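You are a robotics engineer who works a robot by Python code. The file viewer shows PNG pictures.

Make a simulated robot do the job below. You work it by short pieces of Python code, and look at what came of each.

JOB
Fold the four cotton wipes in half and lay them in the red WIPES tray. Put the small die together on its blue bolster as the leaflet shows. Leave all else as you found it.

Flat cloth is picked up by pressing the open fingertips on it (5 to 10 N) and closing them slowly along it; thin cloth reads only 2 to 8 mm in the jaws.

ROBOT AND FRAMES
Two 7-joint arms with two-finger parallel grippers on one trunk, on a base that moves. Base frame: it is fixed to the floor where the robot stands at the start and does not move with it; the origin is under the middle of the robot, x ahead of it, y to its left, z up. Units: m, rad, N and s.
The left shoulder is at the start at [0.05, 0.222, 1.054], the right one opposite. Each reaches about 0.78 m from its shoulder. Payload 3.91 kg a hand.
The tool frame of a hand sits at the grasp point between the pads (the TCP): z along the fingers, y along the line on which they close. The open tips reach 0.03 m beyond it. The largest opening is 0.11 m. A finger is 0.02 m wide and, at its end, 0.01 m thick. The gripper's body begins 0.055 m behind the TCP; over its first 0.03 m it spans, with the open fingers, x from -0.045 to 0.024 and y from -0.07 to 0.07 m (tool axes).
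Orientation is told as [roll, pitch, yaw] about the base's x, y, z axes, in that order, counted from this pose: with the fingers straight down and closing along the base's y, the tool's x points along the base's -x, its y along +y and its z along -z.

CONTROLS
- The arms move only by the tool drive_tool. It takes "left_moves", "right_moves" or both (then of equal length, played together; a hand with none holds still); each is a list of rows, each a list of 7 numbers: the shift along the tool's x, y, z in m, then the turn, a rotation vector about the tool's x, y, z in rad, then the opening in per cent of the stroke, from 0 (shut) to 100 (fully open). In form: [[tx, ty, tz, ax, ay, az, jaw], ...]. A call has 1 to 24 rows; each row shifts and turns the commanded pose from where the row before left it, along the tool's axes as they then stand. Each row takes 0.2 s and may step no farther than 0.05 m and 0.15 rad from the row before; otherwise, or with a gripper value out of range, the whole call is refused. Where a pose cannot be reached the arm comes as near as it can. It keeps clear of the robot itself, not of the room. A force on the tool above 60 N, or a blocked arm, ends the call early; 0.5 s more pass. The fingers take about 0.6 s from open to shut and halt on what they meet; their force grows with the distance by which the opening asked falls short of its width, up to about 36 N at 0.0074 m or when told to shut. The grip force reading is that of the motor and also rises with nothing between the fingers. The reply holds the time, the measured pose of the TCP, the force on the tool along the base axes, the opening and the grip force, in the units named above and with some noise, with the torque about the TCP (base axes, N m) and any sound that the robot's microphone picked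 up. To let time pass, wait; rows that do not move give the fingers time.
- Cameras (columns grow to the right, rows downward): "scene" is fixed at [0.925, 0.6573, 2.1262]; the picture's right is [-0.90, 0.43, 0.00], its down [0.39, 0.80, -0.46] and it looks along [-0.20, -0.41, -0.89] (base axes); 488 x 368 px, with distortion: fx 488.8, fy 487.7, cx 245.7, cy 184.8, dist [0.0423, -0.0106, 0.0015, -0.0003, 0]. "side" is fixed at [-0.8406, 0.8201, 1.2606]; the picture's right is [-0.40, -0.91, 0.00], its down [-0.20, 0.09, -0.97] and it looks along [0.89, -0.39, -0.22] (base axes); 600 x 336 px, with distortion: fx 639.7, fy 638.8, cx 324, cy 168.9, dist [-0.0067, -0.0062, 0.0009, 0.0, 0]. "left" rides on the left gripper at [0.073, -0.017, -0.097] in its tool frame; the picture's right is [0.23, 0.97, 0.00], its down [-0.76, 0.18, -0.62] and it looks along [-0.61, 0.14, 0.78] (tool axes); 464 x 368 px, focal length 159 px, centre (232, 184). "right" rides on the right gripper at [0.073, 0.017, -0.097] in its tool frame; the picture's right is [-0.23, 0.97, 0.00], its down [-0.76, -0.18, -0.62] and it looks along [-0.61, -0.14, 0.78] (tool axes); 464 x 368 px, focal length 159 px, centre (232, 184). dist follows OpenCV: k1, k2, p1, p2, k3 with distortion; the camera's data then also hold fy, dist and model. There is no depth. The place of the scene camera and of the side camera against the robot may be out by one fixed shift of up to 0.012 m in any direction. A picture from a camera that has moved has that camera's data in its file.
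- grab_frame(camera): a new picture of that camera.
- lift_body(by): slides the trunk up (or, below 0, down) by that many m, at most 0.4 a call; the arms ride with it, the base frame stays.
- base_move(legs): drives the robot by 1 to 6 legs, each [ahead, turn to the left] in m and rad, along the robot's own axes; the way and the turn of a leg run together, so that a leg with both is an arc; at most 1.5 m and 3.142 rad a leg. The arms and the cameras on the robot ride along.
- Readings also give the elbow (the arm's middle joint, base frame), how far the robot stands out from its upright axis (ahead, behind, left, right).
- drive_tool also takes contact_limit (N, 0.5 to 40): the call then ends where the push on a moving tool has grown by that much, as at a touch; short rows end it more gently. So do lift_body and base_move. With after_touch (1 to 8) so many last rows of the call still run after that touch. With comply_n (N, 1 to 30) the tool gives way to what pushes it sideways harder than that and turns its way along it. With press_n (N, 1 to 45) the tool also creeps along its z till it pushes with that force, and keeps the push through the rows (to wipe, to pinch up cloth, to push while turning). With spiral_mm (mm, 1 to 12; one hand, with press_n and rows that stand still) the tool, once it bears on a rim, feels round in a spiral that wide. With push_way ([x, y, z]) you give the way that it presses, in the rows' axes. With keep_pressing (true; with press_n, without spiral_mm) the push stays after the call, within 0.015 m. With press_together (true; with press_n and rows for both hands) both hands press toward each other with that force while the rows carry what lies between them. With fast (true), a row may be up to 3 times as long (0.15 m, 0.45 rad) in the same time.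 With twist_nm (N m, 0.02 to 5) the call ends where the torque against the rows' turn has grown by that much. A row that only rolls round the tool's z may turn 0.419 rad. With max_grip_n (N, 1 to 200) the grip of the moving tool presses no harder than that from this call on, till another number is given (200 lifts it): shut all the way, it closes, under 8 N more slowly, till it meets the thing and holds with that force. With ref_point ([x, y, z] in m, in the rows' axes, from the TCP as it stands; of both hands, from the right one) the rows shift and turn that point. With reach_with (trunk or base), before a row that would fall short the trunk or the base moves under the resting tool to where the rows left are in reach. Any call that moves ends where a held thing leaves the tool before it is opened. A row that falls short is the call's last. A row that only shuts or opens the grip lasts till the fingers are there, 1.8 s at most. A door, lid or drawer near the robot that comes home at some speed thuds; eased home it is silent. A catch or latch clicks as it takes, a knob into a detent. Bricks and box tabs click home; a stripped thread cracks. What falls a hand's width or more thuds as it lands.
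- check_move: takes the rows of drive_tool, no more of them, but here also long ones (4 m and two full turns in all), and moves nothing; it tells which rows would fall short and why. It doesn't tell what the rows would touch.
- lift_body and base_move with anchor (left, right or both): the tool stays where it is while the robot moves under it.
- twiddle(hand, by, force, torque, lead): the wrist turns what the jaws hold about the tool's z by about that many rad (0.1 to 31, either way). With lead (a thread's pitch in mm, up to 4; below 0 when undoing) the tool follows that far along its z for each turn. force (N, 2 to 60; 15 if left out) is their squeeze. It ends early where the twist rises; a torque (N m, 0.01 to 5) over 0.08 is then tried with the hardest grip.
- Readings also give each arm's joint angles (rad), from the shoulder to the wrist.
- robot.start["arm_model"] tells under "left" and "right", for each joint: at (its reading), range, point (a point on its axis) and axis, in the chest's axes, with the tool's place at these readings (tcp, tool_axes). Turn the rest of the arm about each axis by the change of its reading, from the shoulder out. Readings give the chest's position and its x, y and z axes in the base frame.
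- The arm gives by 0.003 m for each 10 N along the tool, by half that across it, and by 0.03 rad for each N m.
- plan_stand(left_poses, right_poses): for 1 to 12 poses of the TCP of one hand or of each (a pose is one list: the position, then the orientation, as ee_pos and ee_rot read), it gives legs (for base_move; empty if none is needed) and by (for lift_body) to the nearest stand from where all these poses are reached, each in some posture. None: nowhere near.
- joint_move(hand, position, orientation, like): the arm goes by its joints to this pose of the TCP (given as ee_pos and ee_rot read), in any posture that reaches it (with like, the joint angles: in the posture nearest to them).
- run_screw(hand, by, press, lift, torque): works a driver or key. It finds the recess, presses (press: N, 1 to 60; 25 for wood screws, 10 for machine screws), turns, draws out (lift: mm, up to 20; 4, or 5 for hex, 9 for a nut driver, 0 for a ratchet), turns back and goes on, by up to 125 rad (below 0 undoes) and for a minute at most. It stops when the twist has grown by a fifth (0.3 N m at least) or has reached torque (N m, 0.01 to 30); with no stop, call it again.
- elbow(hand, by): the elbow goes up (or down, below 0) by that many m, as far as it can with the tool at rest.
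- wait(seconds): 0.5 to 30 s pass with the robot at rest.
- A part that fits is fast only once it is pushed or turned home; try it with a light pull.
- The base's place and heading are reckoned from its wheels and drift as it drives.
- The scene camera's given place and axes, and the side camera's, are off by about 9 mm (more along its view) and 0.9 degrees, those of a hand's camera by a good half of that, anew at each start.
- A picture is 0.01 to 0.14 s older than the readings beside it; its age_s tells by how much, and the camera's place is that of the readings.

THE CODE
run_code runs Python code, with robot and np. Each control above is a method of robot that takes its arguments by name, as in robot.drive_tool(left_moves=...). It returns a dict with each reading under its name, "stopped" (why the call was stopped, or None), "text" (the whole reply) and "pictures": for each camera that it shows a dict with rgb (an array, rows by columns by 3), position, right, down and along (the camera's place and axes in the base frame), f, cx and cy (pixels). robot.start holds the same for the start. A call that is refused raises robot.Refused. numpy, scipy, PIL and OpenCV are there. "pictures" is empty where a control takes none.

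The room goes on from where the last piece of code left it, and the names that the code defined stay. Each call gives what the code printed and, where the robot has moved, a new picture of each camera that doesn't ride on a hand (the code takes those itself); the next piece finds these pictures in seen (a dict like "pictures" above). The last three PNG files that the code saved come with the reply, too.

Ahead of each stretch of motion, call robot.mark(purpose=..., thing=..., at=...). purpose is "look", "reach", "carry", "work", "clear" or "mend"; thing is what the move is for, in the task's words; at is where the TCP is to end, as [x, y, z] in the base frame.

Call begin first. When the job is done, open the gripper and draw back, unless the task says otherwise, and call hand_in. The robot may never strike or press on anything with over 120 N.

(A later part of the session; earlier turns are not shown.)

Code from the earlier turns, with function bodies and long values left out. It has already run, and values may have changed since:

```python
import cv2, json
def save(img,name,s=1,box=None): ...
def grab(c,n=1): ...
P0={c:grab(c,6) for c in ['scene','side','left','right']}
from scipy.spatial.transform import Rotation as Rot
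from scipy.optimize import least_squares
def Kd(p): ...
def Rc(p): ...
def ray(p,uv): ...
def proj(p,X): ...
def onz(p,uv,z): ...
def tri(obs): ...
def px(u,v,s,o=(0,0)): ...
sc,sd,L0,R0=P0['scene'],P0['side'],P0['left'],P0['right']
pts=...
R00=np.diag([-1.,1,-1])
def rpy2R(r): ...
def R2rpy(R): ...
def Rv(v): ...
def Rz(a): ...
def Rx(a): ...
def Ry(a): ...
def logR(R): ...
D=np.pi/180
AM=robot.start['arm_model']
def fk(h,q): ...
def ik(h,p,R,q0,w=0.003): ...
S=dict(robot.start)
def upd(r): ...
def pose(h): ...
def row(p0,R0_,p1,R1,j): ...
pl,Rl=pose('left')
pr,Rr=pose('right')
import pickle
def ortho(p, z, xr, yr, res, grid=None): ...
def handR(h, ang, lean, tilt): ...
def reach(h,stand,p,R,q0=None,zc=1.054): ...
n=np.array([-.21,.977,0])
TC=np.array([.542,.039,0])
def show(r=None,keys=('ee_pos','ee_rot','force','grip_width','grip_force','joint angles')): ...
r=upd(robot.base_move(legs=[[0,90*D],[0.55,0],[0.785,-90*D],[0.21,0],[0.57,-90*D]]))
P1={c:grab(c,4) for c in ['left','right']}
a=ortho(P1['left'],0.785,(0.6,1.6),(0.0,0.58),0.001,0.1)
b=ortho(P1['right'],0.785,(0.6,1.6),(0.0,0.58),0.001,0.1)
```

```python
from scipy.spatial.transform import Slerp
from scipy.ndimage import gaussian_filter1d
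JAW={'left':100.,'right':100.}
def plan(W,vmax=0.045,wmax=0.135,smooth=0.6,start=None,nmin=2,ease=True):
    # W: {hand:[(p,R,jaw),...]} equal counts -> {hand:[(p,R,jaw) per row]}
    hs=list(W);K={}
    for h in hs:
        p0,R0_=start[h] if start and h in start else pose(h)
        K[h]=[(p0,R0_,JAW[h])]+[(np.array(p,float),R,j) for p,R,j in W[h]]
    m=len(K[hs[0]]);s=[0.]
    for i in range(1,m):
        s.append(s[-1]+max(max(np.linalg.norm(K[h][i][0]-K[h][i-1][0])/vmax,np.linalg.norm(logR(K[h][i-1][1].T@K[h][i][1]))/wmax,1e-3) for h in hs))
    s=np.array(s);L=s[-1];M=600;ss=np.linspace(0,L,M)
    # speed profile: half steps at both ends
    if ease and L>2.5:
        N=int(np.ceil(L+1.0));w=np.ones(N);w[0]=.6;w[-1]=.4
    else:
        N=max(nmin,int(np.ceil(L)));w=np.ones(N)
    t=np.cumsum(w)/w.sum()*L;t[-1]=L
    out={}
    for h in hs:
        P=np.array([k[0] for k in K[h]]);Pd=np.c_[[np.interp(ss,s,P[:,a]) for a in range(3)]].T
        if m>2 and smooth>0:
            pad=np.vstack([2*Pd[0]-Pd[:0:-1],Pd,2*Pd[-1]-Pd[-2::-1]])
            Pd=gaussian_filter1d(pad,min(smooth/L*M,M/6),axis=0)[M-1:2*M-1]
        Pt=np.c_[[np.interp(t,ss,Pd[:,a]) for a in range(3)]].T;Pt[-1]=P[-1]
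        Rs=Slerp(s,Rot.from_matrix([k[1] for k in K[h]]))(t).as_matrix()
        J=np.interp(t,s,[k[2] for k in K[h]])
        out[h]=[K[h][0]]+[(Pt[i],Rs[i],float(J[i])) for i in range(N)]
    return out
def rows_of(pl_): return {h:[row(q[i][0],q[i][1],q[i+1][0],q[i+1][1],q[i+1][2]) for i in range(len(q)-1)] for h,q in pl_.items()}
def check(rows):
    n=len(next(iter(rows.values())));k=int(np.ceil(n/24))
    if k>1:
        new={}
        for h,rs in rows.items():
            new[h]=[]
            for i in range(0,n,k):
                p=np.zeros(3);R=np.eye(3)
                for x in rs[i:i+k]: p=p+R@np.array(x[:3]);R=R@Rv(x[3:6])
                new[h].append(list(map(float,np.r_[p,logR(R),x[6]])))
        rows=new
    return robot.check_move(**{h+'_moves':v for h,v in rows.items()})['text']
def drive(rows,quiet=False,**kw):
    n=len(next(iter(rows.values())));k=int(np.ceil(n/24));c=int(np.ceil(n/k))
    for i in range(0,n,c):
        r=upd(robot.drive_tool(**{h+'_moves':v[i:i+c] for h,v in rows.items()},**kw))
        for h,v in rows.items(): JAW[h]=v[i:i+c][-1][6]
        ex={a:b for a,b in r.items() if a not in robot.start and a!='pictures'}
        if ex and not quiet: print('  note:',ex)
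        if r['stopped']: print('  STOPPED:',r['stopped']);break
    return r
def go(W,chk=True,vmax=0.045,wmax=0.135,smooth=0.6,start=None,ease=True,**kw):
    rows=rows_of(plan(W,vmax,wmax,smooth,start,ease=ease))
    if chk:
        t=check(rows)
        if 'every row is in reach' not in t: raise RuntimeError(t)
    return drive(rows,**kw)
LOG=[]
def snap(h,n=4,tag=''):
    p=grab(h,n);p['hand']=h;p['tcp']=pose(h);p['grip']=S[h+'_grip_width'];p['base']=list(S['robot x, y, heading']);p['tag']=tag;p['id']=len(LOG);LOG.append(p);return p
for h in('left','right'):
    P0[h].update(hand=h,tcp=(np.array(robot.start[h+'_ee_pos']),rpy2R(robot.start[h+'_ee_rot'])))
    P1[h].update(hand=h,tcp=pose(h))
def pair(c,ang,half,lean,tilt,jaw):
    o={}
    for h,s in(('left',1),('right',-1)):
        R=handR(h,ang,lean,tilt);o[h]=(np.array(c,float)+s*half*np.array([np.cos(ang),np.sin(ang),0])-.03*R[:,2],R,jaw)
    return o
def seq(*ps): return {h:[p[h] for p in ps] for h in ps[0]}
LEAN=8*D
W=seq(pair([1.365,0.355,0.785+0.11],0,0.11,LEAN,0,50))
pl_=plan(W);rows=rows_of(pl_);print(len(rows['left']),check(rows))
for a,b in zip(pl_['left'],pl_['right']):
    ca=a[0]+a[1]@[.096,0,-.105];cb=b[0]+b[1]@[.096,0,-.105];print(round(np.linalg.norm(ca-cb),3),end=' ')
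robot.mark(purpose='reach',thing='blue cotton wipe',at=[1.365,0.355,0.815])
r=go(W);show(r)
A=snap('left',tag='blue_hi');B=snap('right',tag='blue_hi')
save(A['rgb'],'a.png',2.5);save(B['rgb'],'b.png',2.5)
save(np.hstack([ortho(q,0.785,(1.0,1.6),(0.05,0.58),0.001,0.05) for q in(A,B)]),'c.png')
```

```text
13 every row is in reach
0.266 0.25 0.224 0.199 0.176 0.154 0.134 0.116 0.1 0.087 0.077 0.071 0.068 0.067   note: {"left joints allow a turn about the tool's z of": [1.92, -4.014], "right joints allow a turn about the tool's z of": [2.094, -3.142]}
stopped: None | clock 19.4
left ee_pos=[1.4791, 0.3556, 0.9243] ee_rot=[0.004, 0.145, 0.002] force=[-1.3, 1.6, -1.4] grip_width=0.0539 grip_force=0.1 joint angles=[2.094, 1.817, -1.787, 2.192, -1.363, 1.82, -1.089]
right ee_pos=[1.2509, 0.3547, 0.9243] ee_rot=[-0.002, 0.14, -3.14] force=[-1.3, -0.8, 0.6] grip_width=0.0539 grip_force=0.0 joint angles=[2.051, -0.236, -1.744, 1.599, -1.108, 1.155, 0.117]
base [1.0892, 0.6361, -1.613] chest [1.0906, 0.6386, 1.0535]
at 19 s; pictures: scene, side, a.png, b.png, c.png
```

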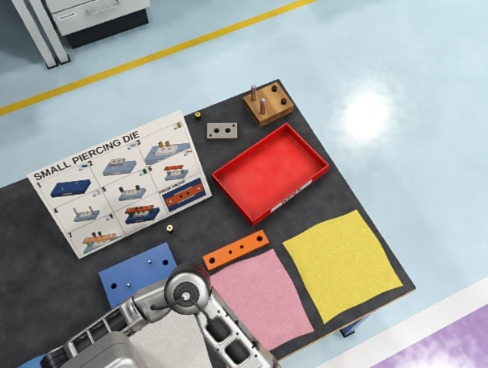

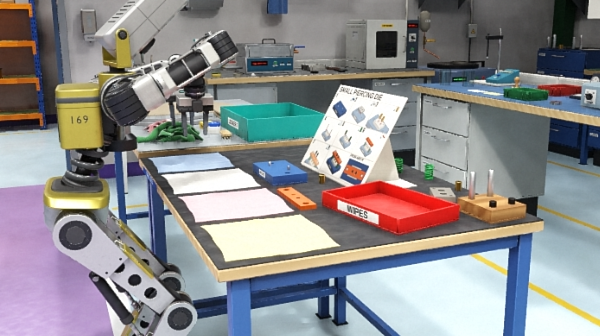

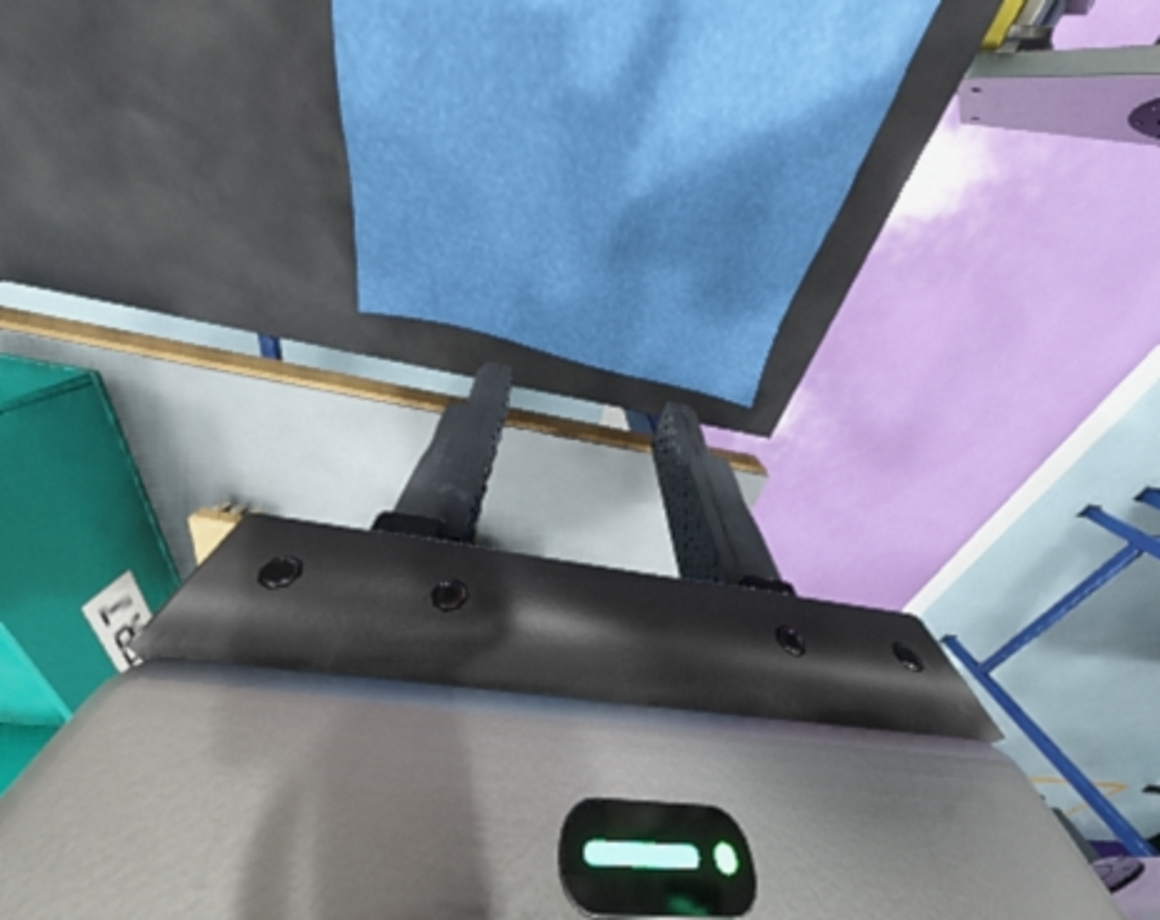

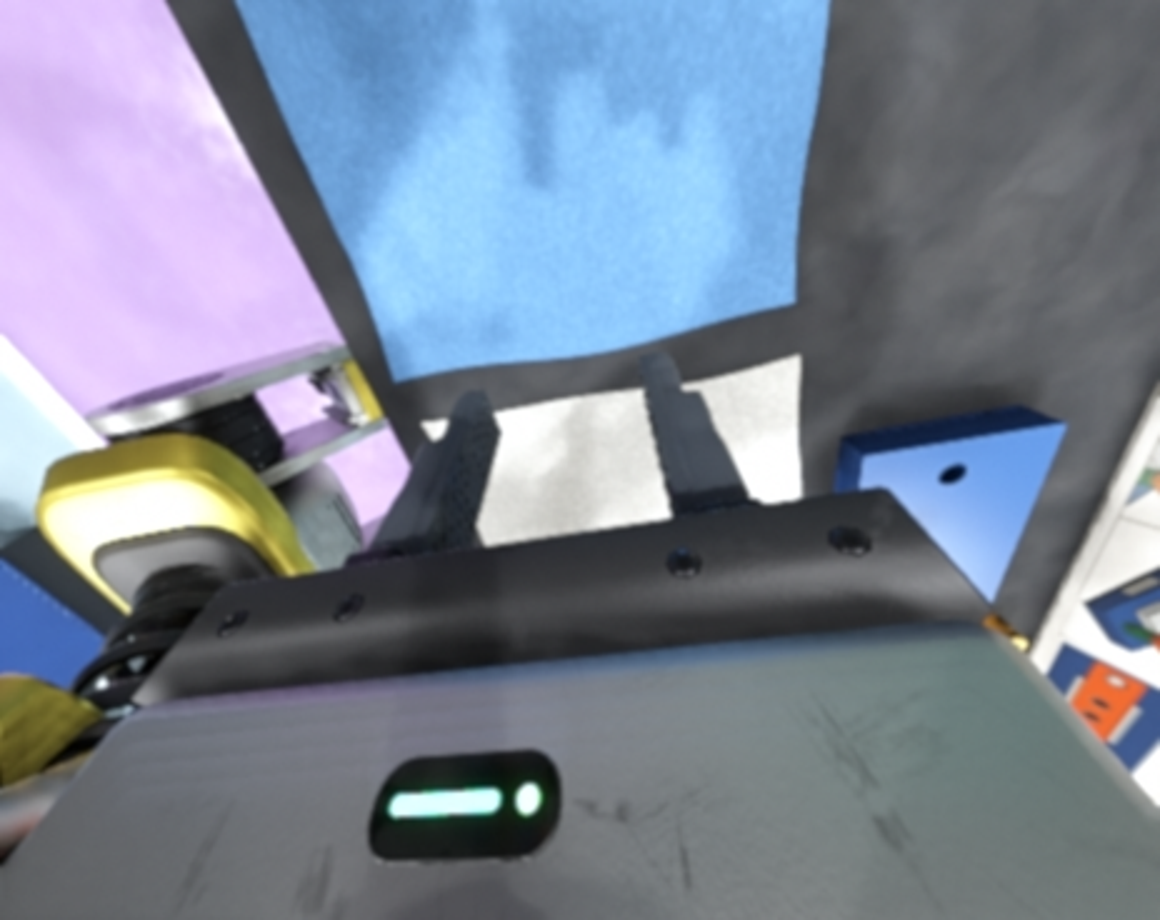

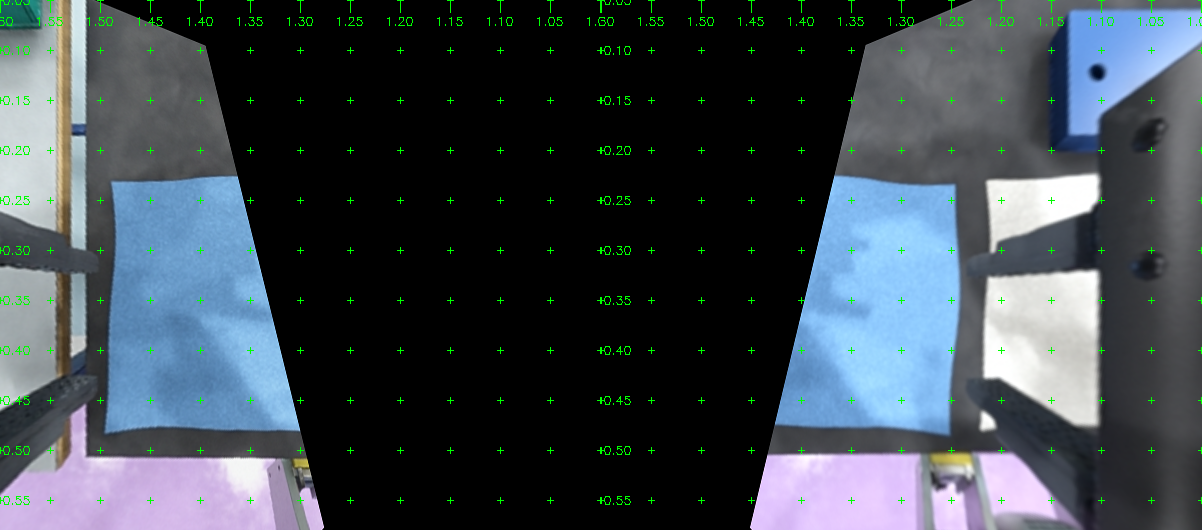

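```python
def refine(p,uv,w=3):
    g=cv2.cvtColor(p['rgb'],cv2.COLOR_RGB2GRAY).astype(np.float32)
    g=np.max(p['rgb'],2).astype(np.float32)
    c=np.array([[uv]],np.float32)
    try: cv2.cornerSubPix(g,c,(w,w),(-1,-1),(3,40,0.005))
    except Exception as e: return np.array(uv)
    return c[0,0].astype(float) if np.linalg.norm(c[0,0]-uv)<1.6 else np.array(uv,float)
def blob(p,uv,rad=4,dark=True):
    # centroid of a dark (or bright) spot
    g=np.max(p['rgb'],2).astype(np.float32);c=np.array(uv,float)
    for it in range(3):
        s=6;n=int(rad*s);xs=c[0]+np.arange(-n,n+1)/s;ys=c[1]+np.arange(-n,n+1)/s
        X,Y=np.meshgrid(xs,ys);im=cv2.remap(g,X.astype(np.float32),Y.astype(np.float32),cv2.INTER_CUBIC)
        rr=np.hypot(X-c[0],Y-c[1]);bg=np.median(im[(rr>rad*.85)&(rr<=rad)]);ins=rr<=rad
        fg=np.percentile(im[ins],3 if dark else 97);m=((im-bg)/(fg-bg)>0.5)&ins
        c=np.array([X[m].mean(),Y[m].mean()])
    return c
V={'sc':sc,'sd':sd,'sd1':P1['side'],'L0':L0,'R0':R0,'L1':P1['left'],'R1':P1['right'],'L2':A,'R2':B}
STAND={'sc':0,'sd':0,'sd1':0,'L0':0,'R0':0,'L1':1,'R1':1,'L2':1,'R2':1}
CAM={'sc':'scene','sd':'side','sd1':'side'}
OBS=[]
def ob(v,name,uv,kind='c',rad=4,w=1.):
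    p=V[v];uv=np.array(uv,float)
    if kind=='c': uv=refine(p,uv)
    elif kind=='d': uv=blob(p,uv,rad)
    OBS.append((v,name,uv,w))
nm={id(sc):'sc',id(sd):'sd',id(L0):'L0',id(R0):'R0'}
for k,o in pts.items():
    for p,uv in o:
        if k[:2] in('y_','p_'): ob(nm[id(p)],k,uv)
        elif k.startswith('tab'): pass
        else: ob(nm[id(p)],k,uv,'m',w=.6)
for k,uv in dict(p_nl=(942,992),w_nr=(548,874),w_fr=(286,995),b_nr=(251,1017)).items(): ob('sc',k,px(*uv,3))
for k,uv in dict(b_fl=(373,396),b_fr=(548,381),b_nr=(586,417),b_nl=(394,432),w_fl=(401,436),w_fr=(596,420),w_nr=(652,465),w_nl=(435,485),p_fl=(445,492),p_nl=(489,556)).items(): ob('sd',k,px(*uv,2.5),'m',w=.4)
for k,uv in dict(hA=(496,787),hB=(341,857),o1=(779,716),o2=(725,740),o3=(691,756),o4=(636,781)).items(): ob('sc',k,px(*uv,3),'d',4.5 if k not in('o2','o3') else 3.2)
for k,uv in dict(p_fr=(232,224),w_nr=(277,229),w_fr=(606,297),b_nr=(643,299),b_fr=(912,358),bol_fr=(510,440),bol_nl=(250,281)).items(): ob('L1',k,px(*uv,2.5))
for k,uv,rd in [('hA',(302,355),6),('hB',(485,385),5.5),('o4',(132,261),8),('o3',(46,245),5.5)]: ob('L1',k,px(*uv,2.5),'d',rd)
for k,uv in dict(p_fr=(598,392),w_nr=(630,380),w_fr=(937,308),b_nr=(983,290),p_nl=(139,148),y_fl=(108,171),y_fr=(339,458),y_nr=(155,502),bol_nr=(646,511),bol_nl=(624,426),bol_fl=(865,373)).items(): ob('R1',k,px(*uv,2.5))
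for k,uv,rd in [('hA',(662,468),5),('o4',(533,447),5),('o3',(481,459),3.5),('o2',(448,466),3.5)]: ob('R1',k,px(*uv,2.5),'d',rd)
for k,uv in dict(b_fr=(359,312),b_fl=(753,408)).items(): ob('L2',k,px(*uv,2.5))
for k,uv in dict(b_nl=(394,382),b_nr=(797,302),w_fr=(801,353),w_fl=(418,421),bol_fr=(1065,424),bol_nr=(995,602)).items(): ob('R2',k,px(*uv,2.5))
ob('R2','hB',px(952,474,2.5),'d',8)
CAL={c:np.zeros(6) for c in('left','right','scene','side')}
def camof(v): return CAM.get(v) or V[v]['hand']
def cal(p,c=None,d=None):
    c=c or p['hand'];d=CAL[c] if d is None else d;R=Rc(p);q=dict(p)
    q['position']=np.array(p['position'])+R@d[:3];R=R@Rv(d[3:]);q['right'],q['down'],q['along']=R.T
    return q
def fproj(p,R,X):
    Xc=(X-p['position'])@R;x=Xc[:,0]/Xc[:,2];y=Xc[:,1]/Xc[:,2];K,d=Kd(p);r2=x*x+y*y;k=1+d[0]*r2+d[1]*r2*r2
    return np.c_[K[0,0]*(x*k+2*d[2]*x*y+d[3]*(r2+2*x*x))+K[0,2],K[1,1]*(y*k+d[2]*(r2+2*y*y)+2*d[3]*x*y)+K[1,2]]
def w2t(X,T): # world -> told frame of a stand; T=(dx,dy,dth) about (0.8,0.2)
    c=np.array([.8,.2,0]);return (np.array(X)-c)@Rz(T[2]).T+c+[T[0],T[1],0]
def t2w(X,T):
    c=np.array([.8,.2,0]);return (np.array(X)-c-[T[0],T[1],0])@Rz(T[2])+c
TS={0:np.zeros(3),1:np.array([.03,-.027,0])};PT={}
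PLANE=lambda n:'cloth' if n[:2] in('y_','p_','w_','b_') else 'bol' if n.startswith(('bol_','hA','hB')) else 'or' if n in('o1','o2','o3','o4') else None
def BA(verbose=True,plane=PLANE):
    names=sorted({o[1] for o in OBS});ix={n:i for i,n in enumerate(names)}
    for n in names:
        if n not in PT:
            os_=[o for o in OBS if o[1]==n];v=os_[0][0]
            PT[n]=t2w(onz(V[v],os_[0][2],0.80),TS[STAND[v]])
    cs=list(CAL);st=sorted(k for k in TS if k!=0);views=sorted({o[0] for o in OBS})
    byv={v:(np.array([ix[o[1]] for o in OBS if o[0]==v]),np.array([o[2] for o in OBS if o[0]==v]),np.array([o[3] for o in OBS if o[0]==v])) for v in views}
    groups={}
    for n in names:
        if plane(n): groups.setdefault(plane(n),[]).append(ix[n])
    hv=[v for v in views if v not in CAM];RcV={v:Rc(V[v]) for v in views}
    x0=np.r_[np.concatenate([CAL[c] for c in cs]),np.concatenate([TS[k] for k in st]),np.zeros(6*len(hv)),np.concatenate([PT[n] for n in names])]
    a=24+3*len(st);b=a+6*len(hv)
    def f(x,parts=False):
        C=dict(zip(cs,x[:24].reshape(4,6)));T=dict(zip(st,x[24:a].reshape(-1,3)));T[0]=np.zeros(3);E=dict(zip(hv,x[a:b].reshape(-1,6)));X=x[b:].reshape(-1,3);res=[];pr={}
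        for v in views:
            i,uv,w=byv[v];d=C[camof(v)]+E.get(v,0);R=RcV[v];p=dict(V[v]);p['position']=V[v]['position']+R@d[:3]
            e=fproj(p,R@Rv(d[3:]),w2t(X[i],T[STAND[v]]))-uv;pr[v]=e;res.append((e*w[:,None]/.3).ravel())
        if parts: return pr
        for c in cs: res.append(C[c]/(np.array([.004]*3+[.007]*3) if c in('left','right') else np.array([.012]*3+[.012]*3)))
        for v in hv: res.append(E[v]/np.array([.0005]*3+[.0012]*3))
        for g,i in groups.items(): res.append((X[i,2]-X[i,2].mean())/.0004)
        return np.concatenate(res)
    s=least_squares(f,x0,loss='soft_l1',f_scale=2.,x_scale=0.01,max_nfev=60);x=s.x
    for i,c in enumerate(cs): CAL[c]=x[6*i:6*i+6]
    for i,k in enumerate(st): TS[k]=x[24+3*i:27+3*i]
    for n in names: PT[n]=x[b+3*ix[n]:b+3*ix[n]+3]
    sg=np.sqrt(np.diag(np.linalg.pinv(s.jac.T@s.jac)))
    if verbose:
        for i,c in enumerate(cs): print(c,CAL[c],'+-',sg[6*i:6*i+6])
        print(TS)
        for v,e in f(x,True).items():
            n=np.linalg.norm(e,axis=1);print(v,'rms %.2f'%np.sqrt((n**2).mean()),[(names[byv[v][0][i]],e[i].round(1).tolist()) for i in np.where(n>.9)[0]])
BA()
for n in sorted(PT): print(n,PT[n],w2t(PT[n],TS[1]))
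```

```text
left [-0.0039 -0.0009  0.0012 -0.008  -0.0009 -0.0076] +- [0.0012 0.0019 0.0023 0.0035 0.0027 0.0026]
right [ 0.0048  0.0022  0.0006 -0.0055 -0.0028 -0.0029] +- [0.0011 0.0018 0.0024 0.0029 0.0025 0.0026]
scene [-0.0108 -0.0027 -0.0054 -0.0067  0.0046  0.0113] +- [0.0077 0.0057 0.0052 0.0036 0.0048 0.0033]
side [-0.0048 -0.0046  0.0077 -0.0055 -0.0074  0.0031] +- [0.0051 0.0035 0.0055 0.0014 0.0034 0.0019]
{0: array([0., 0., 0.]), 1: array([ 0.0192, -0.0361,  0.0153])}
L0 rms 0.59 [('tray_nr', [-0.4, -1.5])]
L1 rms 0.28 []
L2 rms 0.05 []
R0 rms 0.94 [('tray_nl', [-0.2, -1.5]), ('tray_nr', [1.3, 1.2])]
R1 rms 0.99 [('bol_nr', [3.5, 0.6]), ('bol_nl', [0.5, 1.0])]
R2 rms 3.36 [('bol_nr', [-1.4, 8.8])]
sc rms 0.90 [('tray_nr', [-0.9, 0.3]), ('tray_fl', [-0.4, -2.6]), ('bol_fl', [-1.2, 1.0]), ('bol_nr', [-3.6, -0.7])]
sd rms 0.58 [('bol_fr', [-0.7, 0.6]), ('bol_nr', [1.1, -1.3]), ('b_fl', [-0.7, -0.5]), ('b_nr', [0.8, -0.5])]
b_fl [1.4843 0.5063 0.7803] [1.4987 0.4807 0.7803]
b_fr [1.4757 0.2514 0.7803] [1.494  0.2257 0.7803]
b_nl [1.2318 0.5149 0.7803] [1.2461 0.4854 0.7803]
b_nr [1.2225 0.2587 0.7802] [1.2407 0.2291 0.7802]
bol_fl [1.1271 0.2246 0.8072] [1.1459 0.1936 0.8072]
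bol_fr [1.124  0.1147 0.8073] [1.1445 0.0836 0.8073]
bol_nl [0.9235 0.2271 0.8068] [0.9423 0.1929 0.8068]
bol_nr [0.9326 0.1094 0.8064] [0.9532 0.0753 0.8064]
bush1 [0.8982 0.0795 0.8052] [0.9193 0.045  0.8052]
bush2 [ 0.6639 -0.2513  0.8018] [ 0.6901 -0.2894  0.8018]
hA [0.9492 0.1713 0.8073] [0.9688 0.1375 0.8073]
hB [1.0996 0.1703 0.8074] [1.1192 0.1388 0.8074]
leaf_bl [1.1653 0.0421 0.781 ] [1.1869 0.0117 0.781 ]
o1 [0.6781 0.2207 0.7906] [0.697  0.1827 0.7906]
o2 [0.7354 0.2201 0.7906] [0.7543 0.1831 0.7906]
o3 [0.7718 0.2201 0.7905] [0.7907 0.1837 0.7905]
o4 [0.8292 0.2197 0.7906] [0.8481 0.1841 0.7906]
p_fl [0.9171 0.5102 0.7803] [0.9315 0.4759 0.7803]
p_fr [0.9067 0.2568 0.7807] [0.925  0.2223 0.7807]
p_nl [0.6643 0.5156 0.7803] [0.6787 0.4774 0.7803]
p_nr [0.6549 0.262  0.7801] [0.6732 0.2237 0.7801]
pil1 [ 0.4738 -0.1554  0.8838] [ 0.4985 -0.1965  0.8838]
pil2 [ 0.4775 -0.215   0.8844] [ 0.5031 -0.2559  0.8844]
pun1 [ 0.3932 -0.1602  0.825 ] [ 0.4179 -0.2025  0.825 ]
pun2 [ 0.3964 -0.2206  0.8261] [ 0.4221 -0.2628  0.8261]
tray_fl [0.6771 0.1762 0.8167] [0.6966 0.1382 0.8167]
tray_fr [ 0.7174 -0.0206  0.8168] [ 0.74   -0.0579  0.8168]
tray_nl [0.383  0.1117 0.8181] [0.4036 0.0693 0.8181]
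tray_nr [ 0.4256 -0.0849  0.8166] [ 0.4492 -0.1267  0.8166]
w_fl [1.2001 0.5108 0.7804] [1.2145 0.4809 0.7804]
w_fr [1.1901 0.2547 0.7803] [1.2084 0.2247 0.7803]
w_nl [0.9516 0.5148 0.7803] [0.966  0.4811 0.7803]
w_nr [0.9387 0.2603 0.7803] [0.9569 0.2263 0.7803]
y_fl [0.6315 0.5122 0.7801] [0.6459 0.4736 0.7801]
y_fr [0.6237 0.2581 0.7803] [0.642  0.2194 0.7803]
y_nl [0.3797 0.5177 0.7804] [0.3941 0.4752 0.7804]
y_nr [0.3711 0.2629 0.7803] [0.3894 0.2203 0.7803]
at 19 s; pictures: none, as the robot has not moved
```

```python
OBS=[o for o in OBS if not(o[0]=='R2' and o[1]=='bol_nr')];BA(False)
print({n:w2t(PT[n],TS[1]) for n in PT if n[:2]=='b_'})
ZT=0.780
c_blue=np.array([1.367,0.355,ZT]);a_blue=-0.9*D
r=go(seq(pair(c_blue+[0,0,0.008],a_blue,0.10,LEAN,0,50)),vmax=0.035);show(r)
A3=snap('left',tag='blue_lo');B3=snap('right',tag='blue_lo')
st=[[0,0,0,0,0,0,50]]*6
r=drive({'left':st,'right':st},press_n=7);print(r['text'])
A=snap('left',tag='blue_press');B=snap('right',tag='blue_press')
save(np.hstack([A['rgb'][:260],B['rgb'][:260]]),'a.png',2)
```

```text
{'b_fl': array([1.4985, 0.4807, 0.7808]), 'b_fr': array([1.4939, 0.2259, 0.7809]), 'b_nl': array([1.2454, 0.4848, 0.7809]), 'b_nr': array([1.2409, 0.2292, 0.7807])}
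  note: {"left joints allow a turn about the tool's z of": [1.745, -4.014], "right joints allow a turn about the tool's z of": [1.222, -3.142]}
stopped: None | clock 20.8
left ee_pos=[1.4711, 0.3534, 0.8172] ee_rot=[-0.004, 0.14, -0.017] force=[0.3, 1.4, 0.0] grip_width=0.0539 grip_force=0.0 joint angles=[1.937, 1.838, -2.061, 2.217, -1.602, 1.459, -1.15]
right ee_pos=[1.2632, 0.357, 0.8179] ee_rot=[-0.004, 0.14, 3.128] force=[-0.2, -1.2, -0.4] grip_width=0.0539 grip_force=0.0 joint angles=[1.883, -0.36, -1.953, 1.56, -1.264, 0.963, 0.197]
base [1.0892, 0.6361, -1.613] chest [1.0906, 0.6387, 1.054]
  note: {'left_mean force': [1.06, 1.26, 4.04], 'right_mean force': [-1.62, -0.11, 4.03], "left joints allow a turn about the tool's z of": [1.745, -4.014], "right joints allow a turn about the tool's z of": [2.793, -3.142]}
clock: 22.2
left_ee_pos: [1.4705, 0.353, 0.8124]
left_ee_rot: [-0.004, 0.134, -0.019]
left_force: [2.2, 1.6, 8.3]
left_mean force: [1.06, 1.26, 4.04]
left_wrist_torque: [0.01, -0.48, 0.03]
left_grip_width: 0.0539
left_grip_force: 0.1
left_joint angles: [1.923, 1.829, -2.072, 2.213, -1.616, 1.438, -1.147]
left_elbow: [1.605, 0.619, 1.025]
right_ee_pos: [1.263, 0.3567, 0.8124]
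right_ee_rot: [0.0, 0.136, 3.126]
right_force: [-2.3, 0.2, 6.0]
right_mean force: [-1.62, -0.11, 4.03]
right_wrist_torque: [0.13, 0.03, 0.1]
right_grip_width: 0.0539
right_grip_force: 0.0
right_joint angles: [1.873, -0.368, -1.965, 1.552, -1.272, 0.958, 0.201]
right_elbow: [0.98, 0.332, 1.127]
left joints allow a turn about the tool's z of: [1.745, -4.014]
right joints allow a turn about the tool's z of: [2.793, -3.142]
trunk travel left (down, up): [-0.296, 0.187]
robot x, y, heading: [1.0892, 0.6361, -1.613]
stands out: [0.38, 0.29, 0.58, 0.29]
chest position: [1.0901, 0.6392, 1.054]
chest axes: [[-0.042, -0.9991, 0.0007], [0.9991, -0.042, 0.0007], [-0.0007, 0.0008, 1.0]]
at 22 s; pictures: scene, side, a.png
```

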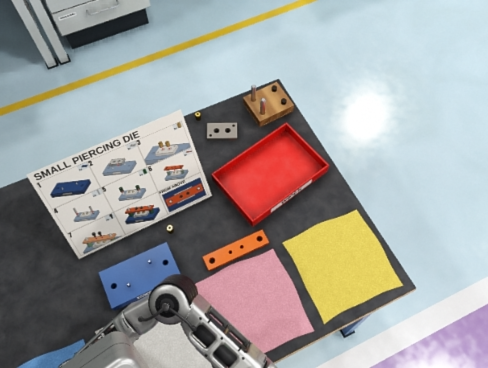

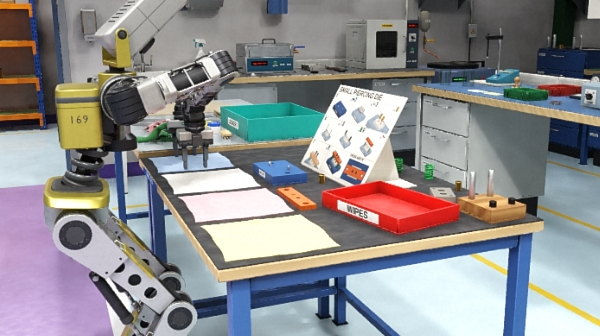

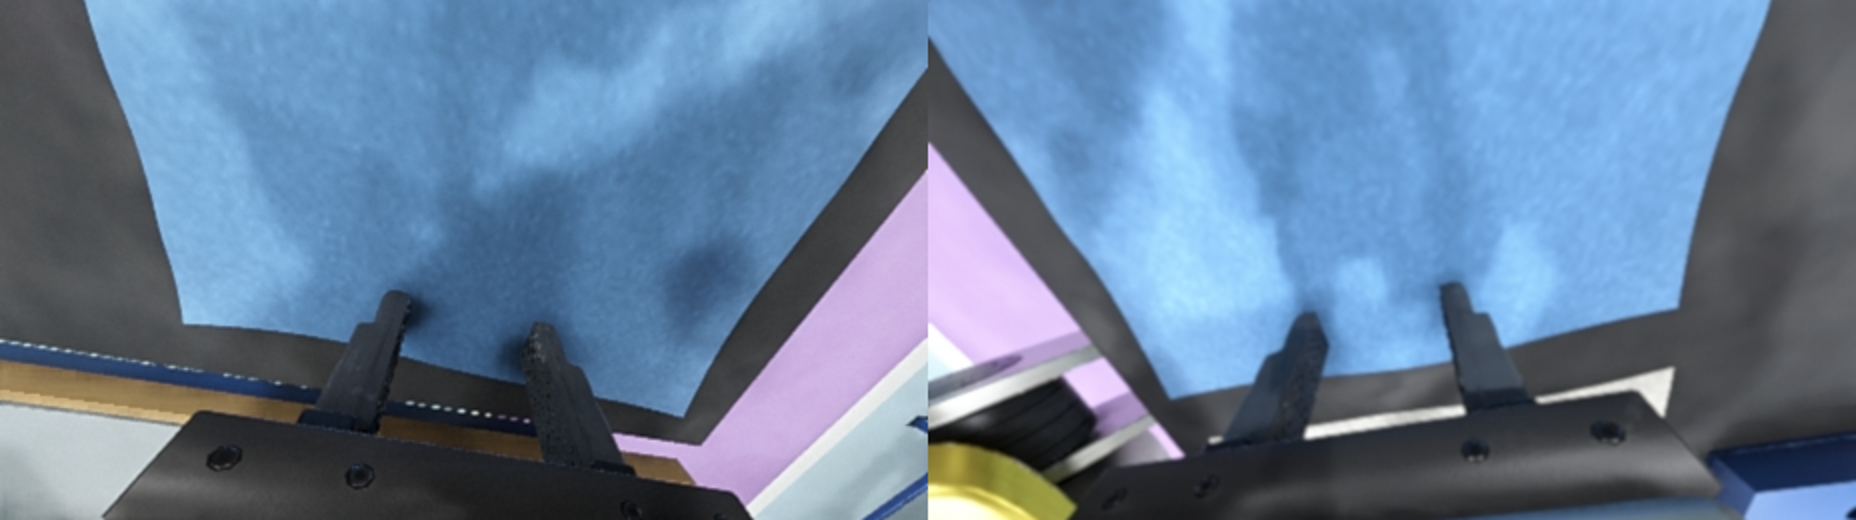

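```python
robot.mark(purpose='work',thing='blue cotton wipe',at=[1.367,0.355,0.812])
cl=[[0,0,0,0,0,0,float(j)] for j in np.linspace(50,0,11)[1:]]+[[0,0,0,0,0,0,0]]
r=drive({'left':cl,'right':cl},press_n=7,quiet=True);show(r)
A=snap('left',tag='blue_pinch');B=snap('right',tag='blue_pinch')
save(np.hstack([A['rgb'][:260],B['rgb'][:260]]),'a.png',2)
save(grab('side',4)['rgb'],'b.png',8,(130,110,270,200))
```

```text
stopped: None | clock 26.6
left ee_pos=[1.4699, 0.3524, 0.8123] ee_rot=[-0.007, 0.131, -0.021] force=[-1.6, -0.9, 8.6] grip_width=0.0028 grip_force=35.6 joint angles=[1.915, 1.827, -2.065, 2.217, -1.618, 1.435, -1.145]
right ee_pos=[1.2636, 0.357, 0.8124] ee_rot=[0.0, 0.143, 3.121] force=[0.3, -1.0, 4.2] grip_width=0.0028 grip_force=36.2 joint angles=[1.873, -0.367, -1.965, 1.555, -1.276, 0.953, 0.208]
base [1.0892, 0.6361, -1.613] chest [1.0901, 0.639, 1.0539]
at 27 s; pictures: scene, side, a.png, b.png
```

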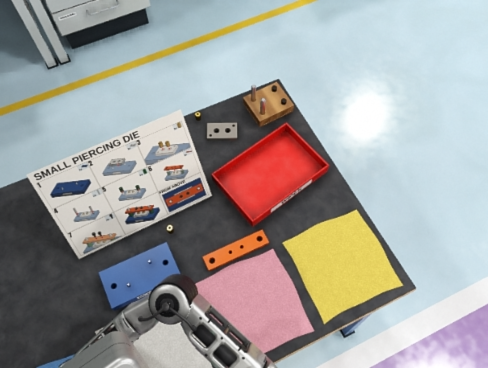

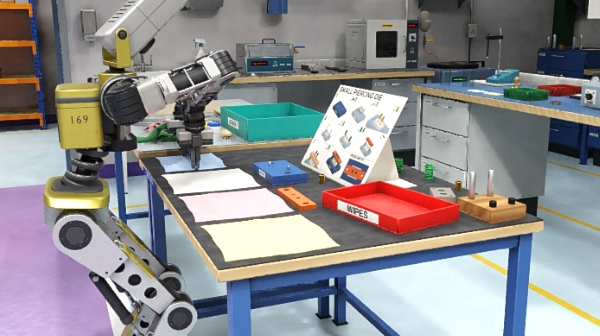

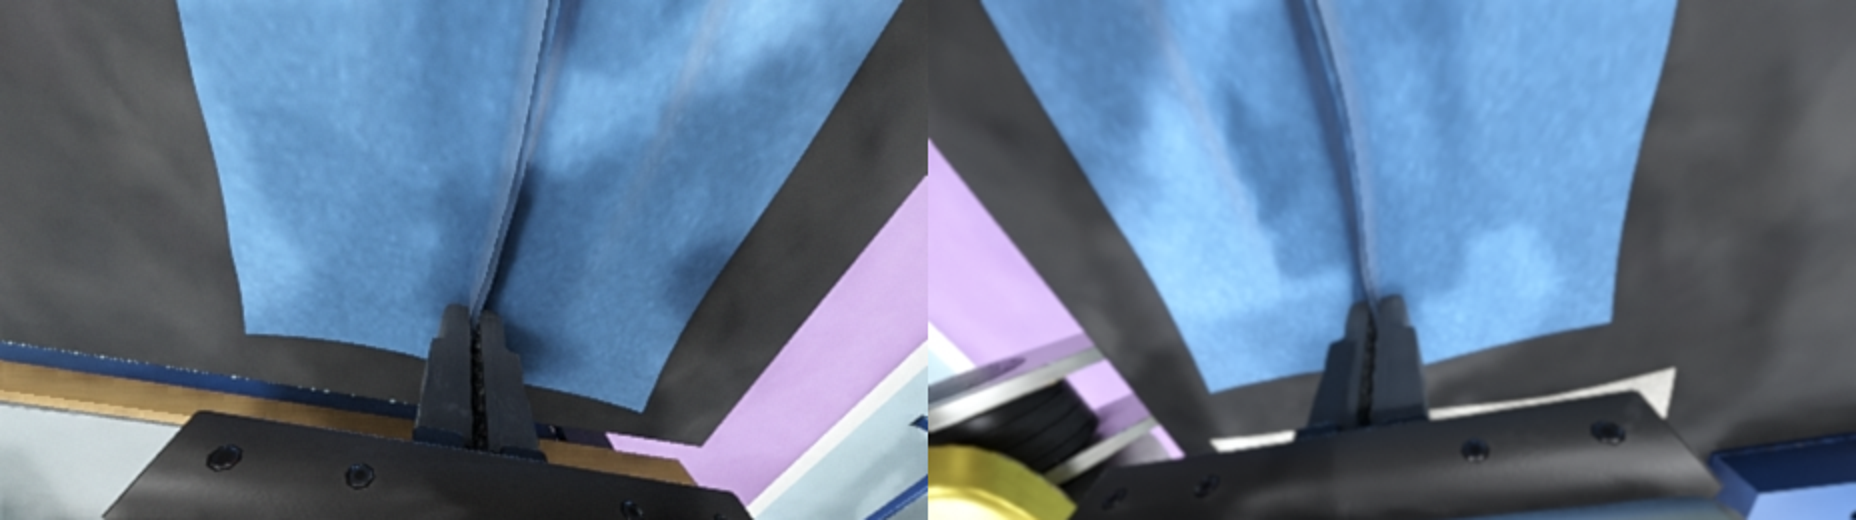

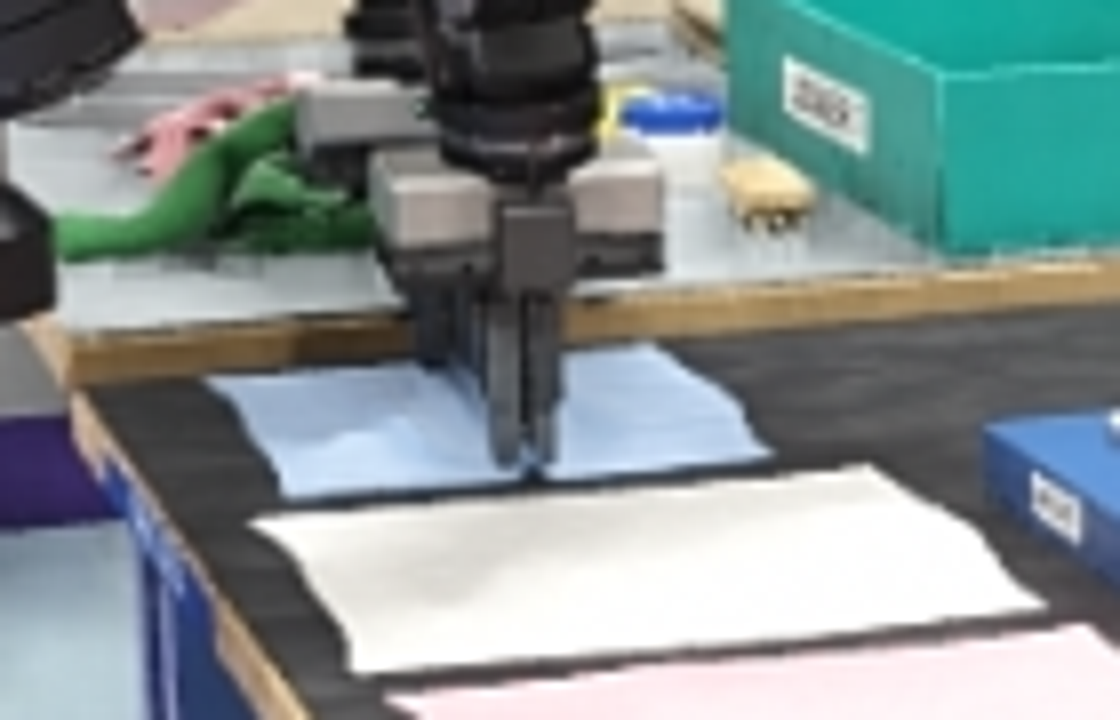

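```python
W=seq(pair(c_blue+[0,0,0.13],a_blue,0.099,LEAN,0,0),pair([1.22,0.345,ZT+0.19],a_blue,0.099,LEAN,0,0))
robot.mark(purpose='work',thing='blue cotton wipe',at=[1.22,0.345,1.0])
r=go(W,vmax=0.028,quiet=True);show(r)
A=snap('left',tag='blue_up');B=snap('right',tag='blue_up')
save(np.hstack([A['rgb'][:260],B['rgb'][:260]]),'a.png',2)
save(grab('side',4)['rgb'],'b.png',8,(130,80,270,200))
```

```text
stopped: None | clock 29.5
left ee_pos=[1.3233, 0.3429, 0.9961] ee_rot=[0.005, 0.145, -0.011] force=[0.5, -0.2, -0.6] grip_width=0.0028 grip_force=36.1 joint angles=[2.159, 1.306, -1.663, 2.307, -1.056, 1.688, -0.476]
right ee_pos=[1.1175, 0.3466, 0.9982] ee_rot=[0.003, 0.134, 3.129] force=[-1.0, 0.3, -0.1] grip_width=0.0028 grip_force=36.4 joint angles=[2.093, 0.243, -1.588, 1.948, -1.073, 1.356, 0.082]
base [1.0892, 0.6361, -1.613] chest [1.0905, 0.6386, 1.0542]
at 30 s; pictures: scene, side, a.png, b.png
```

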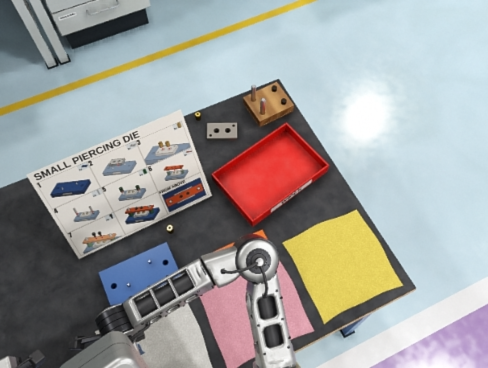

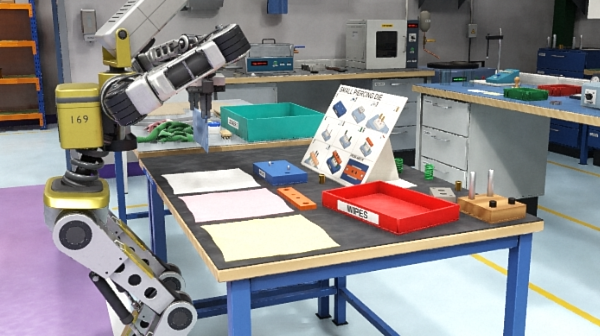

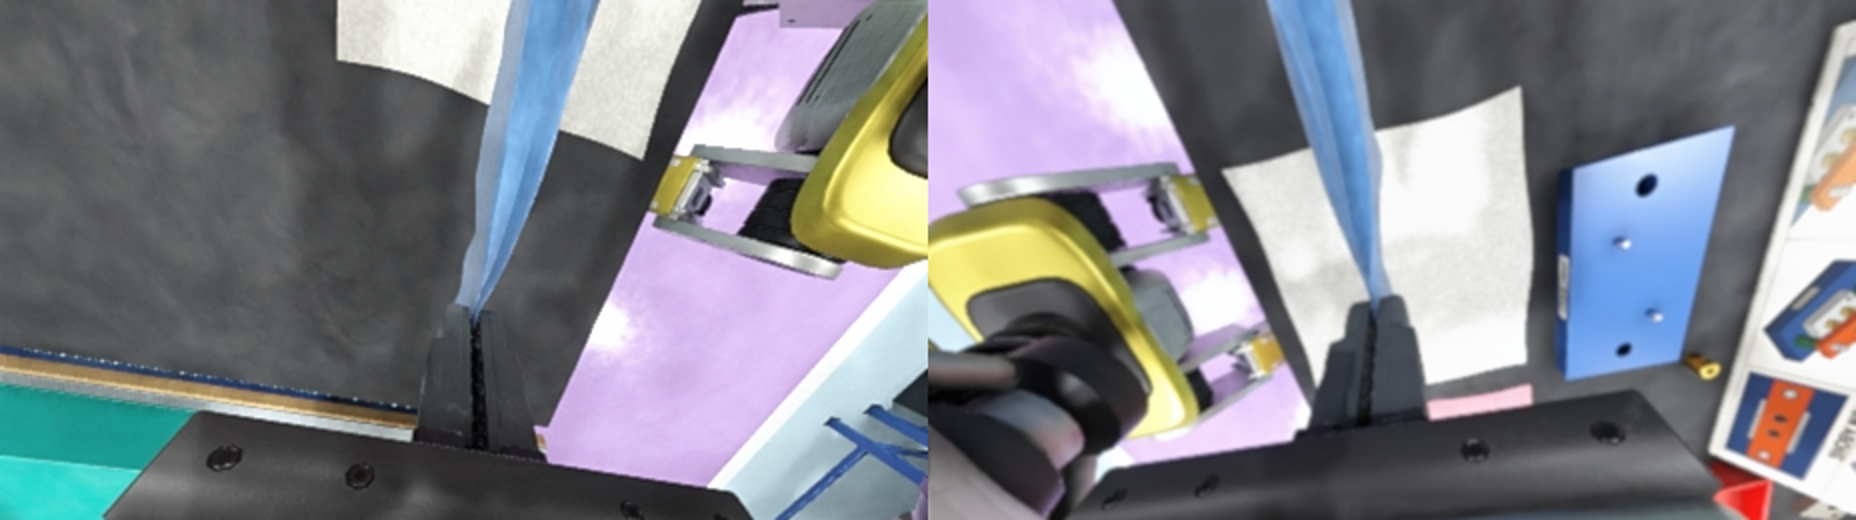

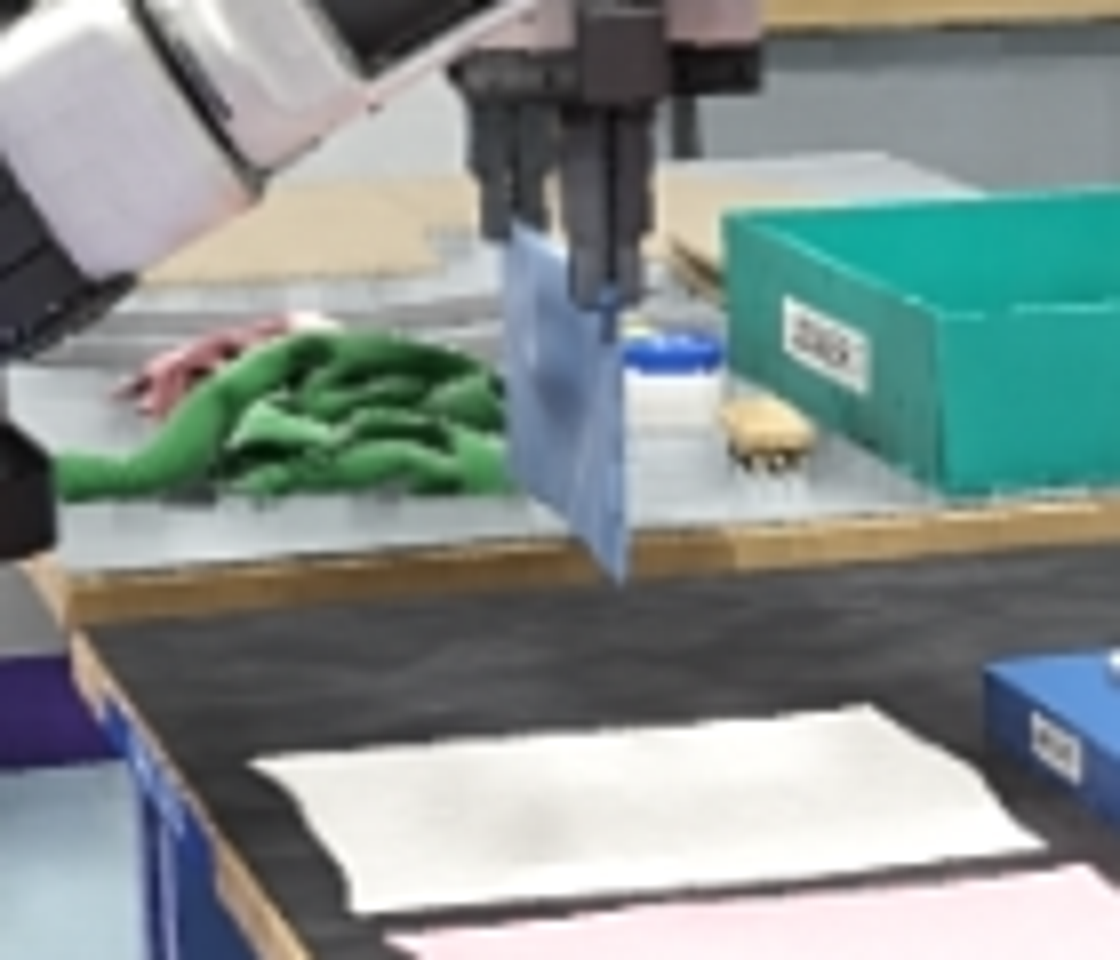

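```python
TCw=np.mean([PT['tray_'+k] for k in('nl','nr','fl','fr')],0);TCw[2]=0
uu=(PT['tray_fl']+PT['tray_fr']-PT['tray_nl']-PT['tray_nr']);a_tray=np.arctan2(uu[1],uu[0]);print(TCw,a_tray/D,np.linalg.norm(uu)/2,np.linalg.norm(PT['tray_nl']+PT['tray_fl']-PT['tray_nr']-PT['tray_fr'])/2)
nw=np.array([-np.sin(a_tray),np.cos(a_tray),0])
CW={k:np.mean([PT[k+'_'+c] for c in('nl','nr','fl','fr')],0) for k in 'ypw'};print(CW)
def margin(stand):
    out=[]
    for name,c,ang,tilt in [('y',CW['y'],0,0),('p',CW['p'],0,0),('w',CW['w'],0,0),('td',TCw-.075*nw+[0,0,.91],a_tray,40*D),('end',TCw+.05*nw+[0,0,.81],a_tray,35*D)]:
        P=pair(c,ang,.1,LEAN,tilt,0)
        for h,s in(('left',1),('right',-1)):
            p,R,_=P[h];w=p-.19*R[:,2];sh=np.array([stand[0],stand[1],1.054])+Rz(stand[2])@[.05,s*.222,0]
            v=Rz(stand[2]).T@(w-sh);d=np.linalg.norm(v)
            # sideways angle of the upper arm with the elbow straight out
            al=np.arccos(np.clip((.2983**2+d*d-.2887**2)/(2*.2983*d),-1,1))
            out.append((name+h[0],round(d,3),round(np.arcsin(s*v[1]/d)+al,2)))
    return out
for st_ in [(0.75,0.65,-90),(0.78,0.64,-90),(0.76,0.65,-84),(0.74,0.65,-80),(0.76,0.66,-80),(0.72,0.65,-75)]:
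    m=margin((st_[0],st_[1],st_[2]*D));print(st_,[(a,float(b),float(c)) for a,b,c in m if b>.5 or c<-.15])
print(t2w([1.0892,.6361,0],TS[1]))
```

```text
[0.55   0.0458 0.    ] 12.422175927850764 0.2992452220699345 0.20071657723162978
{'y': array([0.5007, 0.3874, 0.7808]), 'p': array([0.7844, 0.3857, 0.7809]), 'w': array([1.0684, 0.3843, 0.7808])}
(0.75, 0.65, -90) [('yl', 0.405, -0.21), ('wr', 0.466, -0.43), ('tdl', 0.556, -0.27), ('tdr', 0.533, 0.65), ('endl', 0.491, -0.17)]
(0.78, 0.64, -90) [('yl', 0.426, -0.31), ('wr', 0.435, -0.34), ('tdl', 0.566, -0.37), ('tdr', 0.531, 0.72), ('endl', 0.505, -0.27)]
(0.76, 0.65, -84) [('yl', 0.43, -0.34), ('wr', 0.441, -0.29), ('tdl', 0.584, -0.59), ('tdr', 0.515, 0.86), ('endl', 0.517, -0.35)]
(0.74, 0.65, -80) [('yl', 0.424, -0.34), ('wr', 0.448, -0.29), ('tdl', 0.587, -0.72), ('endl', 0.517, -0.37)]
(0.76, 0.66, -80) [('yl', 0.445, -0.4), ('wr', 0.434, -0.21), ('tdl', 0.606, -0.74), ('tdr', 0.512, 0.96), ('endl', 0.537, -0.47)]
(0.72, 0.65, -75) [('yl', 0.421, -0.35), ('wr', 0.452, -0.26), ('tdl', 0.594, -0.76), ('endl', 0.52, -0.42)]
[1.0756 0.6672 0.    ]
at 30 s; pictures: none, as the robot has not moved
```

```python
def sim_legs(st,legs,n=1):
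    x,y,t=st;tr=[(x,y,t)]
    for a,b in legs:
        for i in range(n):
            d=a/n;w=b/n;c=d*np.sinc(w/2/np.pi);x+=c*np.cos(t+w/2);y+=c*np.sin(t+w/2);t+=w;tr.append((x,y,t))
    return np.array(tr)
def wrap(a): return (a+np.pi)%(2*np.pi)-np.pi
def fit_legs(st,goal,legs0,free):
    L0_=np.array(legs0,float)
    def f(v):
        L=L0_.copy()
        for k,(i,j) in enumerate(free): L[i,j]+=v[k]
        e=sim_legs(st,L)[-1]-goal;e[2]=wrap(e[2]);return np.r_[e*100,v*.3]
    v=least_squares(f,np.zeros(len(free))).x;L=L0_.copy()
    for k,(i,j) in enumerate(free): L[i,j]+=v[k]
    return L.tolist()
TN=TS[1].copy()   # current world->told
def base_w():
    b=S['robot x, y, heading'];p=t2w([b[0],b[1],0],TN);return np.array([p[0],p[1],b[2]-TN[2]])
# clearance of the lower body to the table (world frame)
BODY_HI=np.array([[-.03,.15],[-.03,-.15],[-.24,.15],[-.24,-.15],[-.08,.19],[-.08,-.19],[-.2,.19],[-.2,-.19]])
BODY_LO=np.array([[.27,.17],[.27,-.17],[.27,0],[.1,.2],[.1,-.2],[.07,.23],[.07,-.23],[-.15,.23],[-.15,-.23]])
def boxd(P,b): return np.hypot(np.maximum(0,np.maximum(b[0]-P[:,0],P[:,0]-b[1])),np.maximum(0,np.maximum(b[2]-P[:,1],P[:,1]-b[3])))
def clearance(st,legs):
    hi=lo=9
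    for x,y,t in sim_legs(st,legs,20):
        R=Rz(t)[:2,:2];H=BODY_HI@R.T+[x,y];Lo=np.vstack([BODY_LO@R.T+[x,y],H])
        hi=min(hi,boxd(H,(.348,2.9,-.28,.54)).min())
        lo=min(lo,*[boxd(Lo,b).min() for b in[(.35,.41,-.27,.53),(.35,2.9,-.27,-.21),(1.43,1.6,-.27,.53)]])
    return round(hi,3),round(lo,3)
st0=base_w();legs=fit_legs(st0,np.array([.775,.64,-90*D]),[[-.29,-80*D],[.31,0],[.27,83*D]],[(1,0),(2,0),(2,1)])
print(st0,legs,sim_legs(st0,legs),clearance(st0,legs))
robot.mark(purpose='carry',thing='blue cotton wipe',at=[0.57,0.05,0.82])
r=upd(robot.base_move(legs=legs));show(r);print(r.get('cut short'),base_w())
A=snap('left',tag='blue_st2');B=snap('right',tag='blue_st2')
save(A['rgb'],'a.png',2.5);save(B['rgb'],'b.png',2.5)
save(np.hstack([ortho(cal(q),0.781,(0.35,1.25),(-0.2,0.58),0.0012,0.1) for q in(A,B)]),'c.png')
```

```text
[ 1.0756  0.6672 -1.6287] [[-0.29, -1.3962634015954636], [0.3222795531319041, 0.0], [0.2694060161290031, 1.4541926370615372]] [[ 1.0756  0.6672 -1.6287]
 [ 1.2588  0.8615 -3.025 ]
 [ 0.9387  0.824  -3.025 ]
 [ 0.775   0.64   -1.5708]] (np.float64(0.105), np.float64(0.115))
stopped: None | clock 38.8
left ee_pos=[1.0635, 0.3131, 0.9963] ee_rot=[0.005, 0.143, 0.066] force=[0.6, 0.5, -2.2] grip_width=0.0028 grip_force=36.5 joint angles=[2.155, 1.307, -1.66, 2.306, -1.058, 1.691, -0.476]
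right ee_pos=[0.8574, 0.3014, 0.9978] ee_rot=[0.004, 0.133, -3.075] force=[0.0, -1.0, -0.2] grip_width=0.0028 grip_force=36.3 joint angles=[2.089, 0.241, -1.588, 1.946, -1.075, 1.358, 0.077]
base [0.8047, 0.5899, -1.536] chest [0.8089, 0.591, 1.0542]
leg 1, 3 [ 0.7904  0.6255 -1.5517]
at 39 s; pictures: scene, side, a.png, b.png, c.png
```

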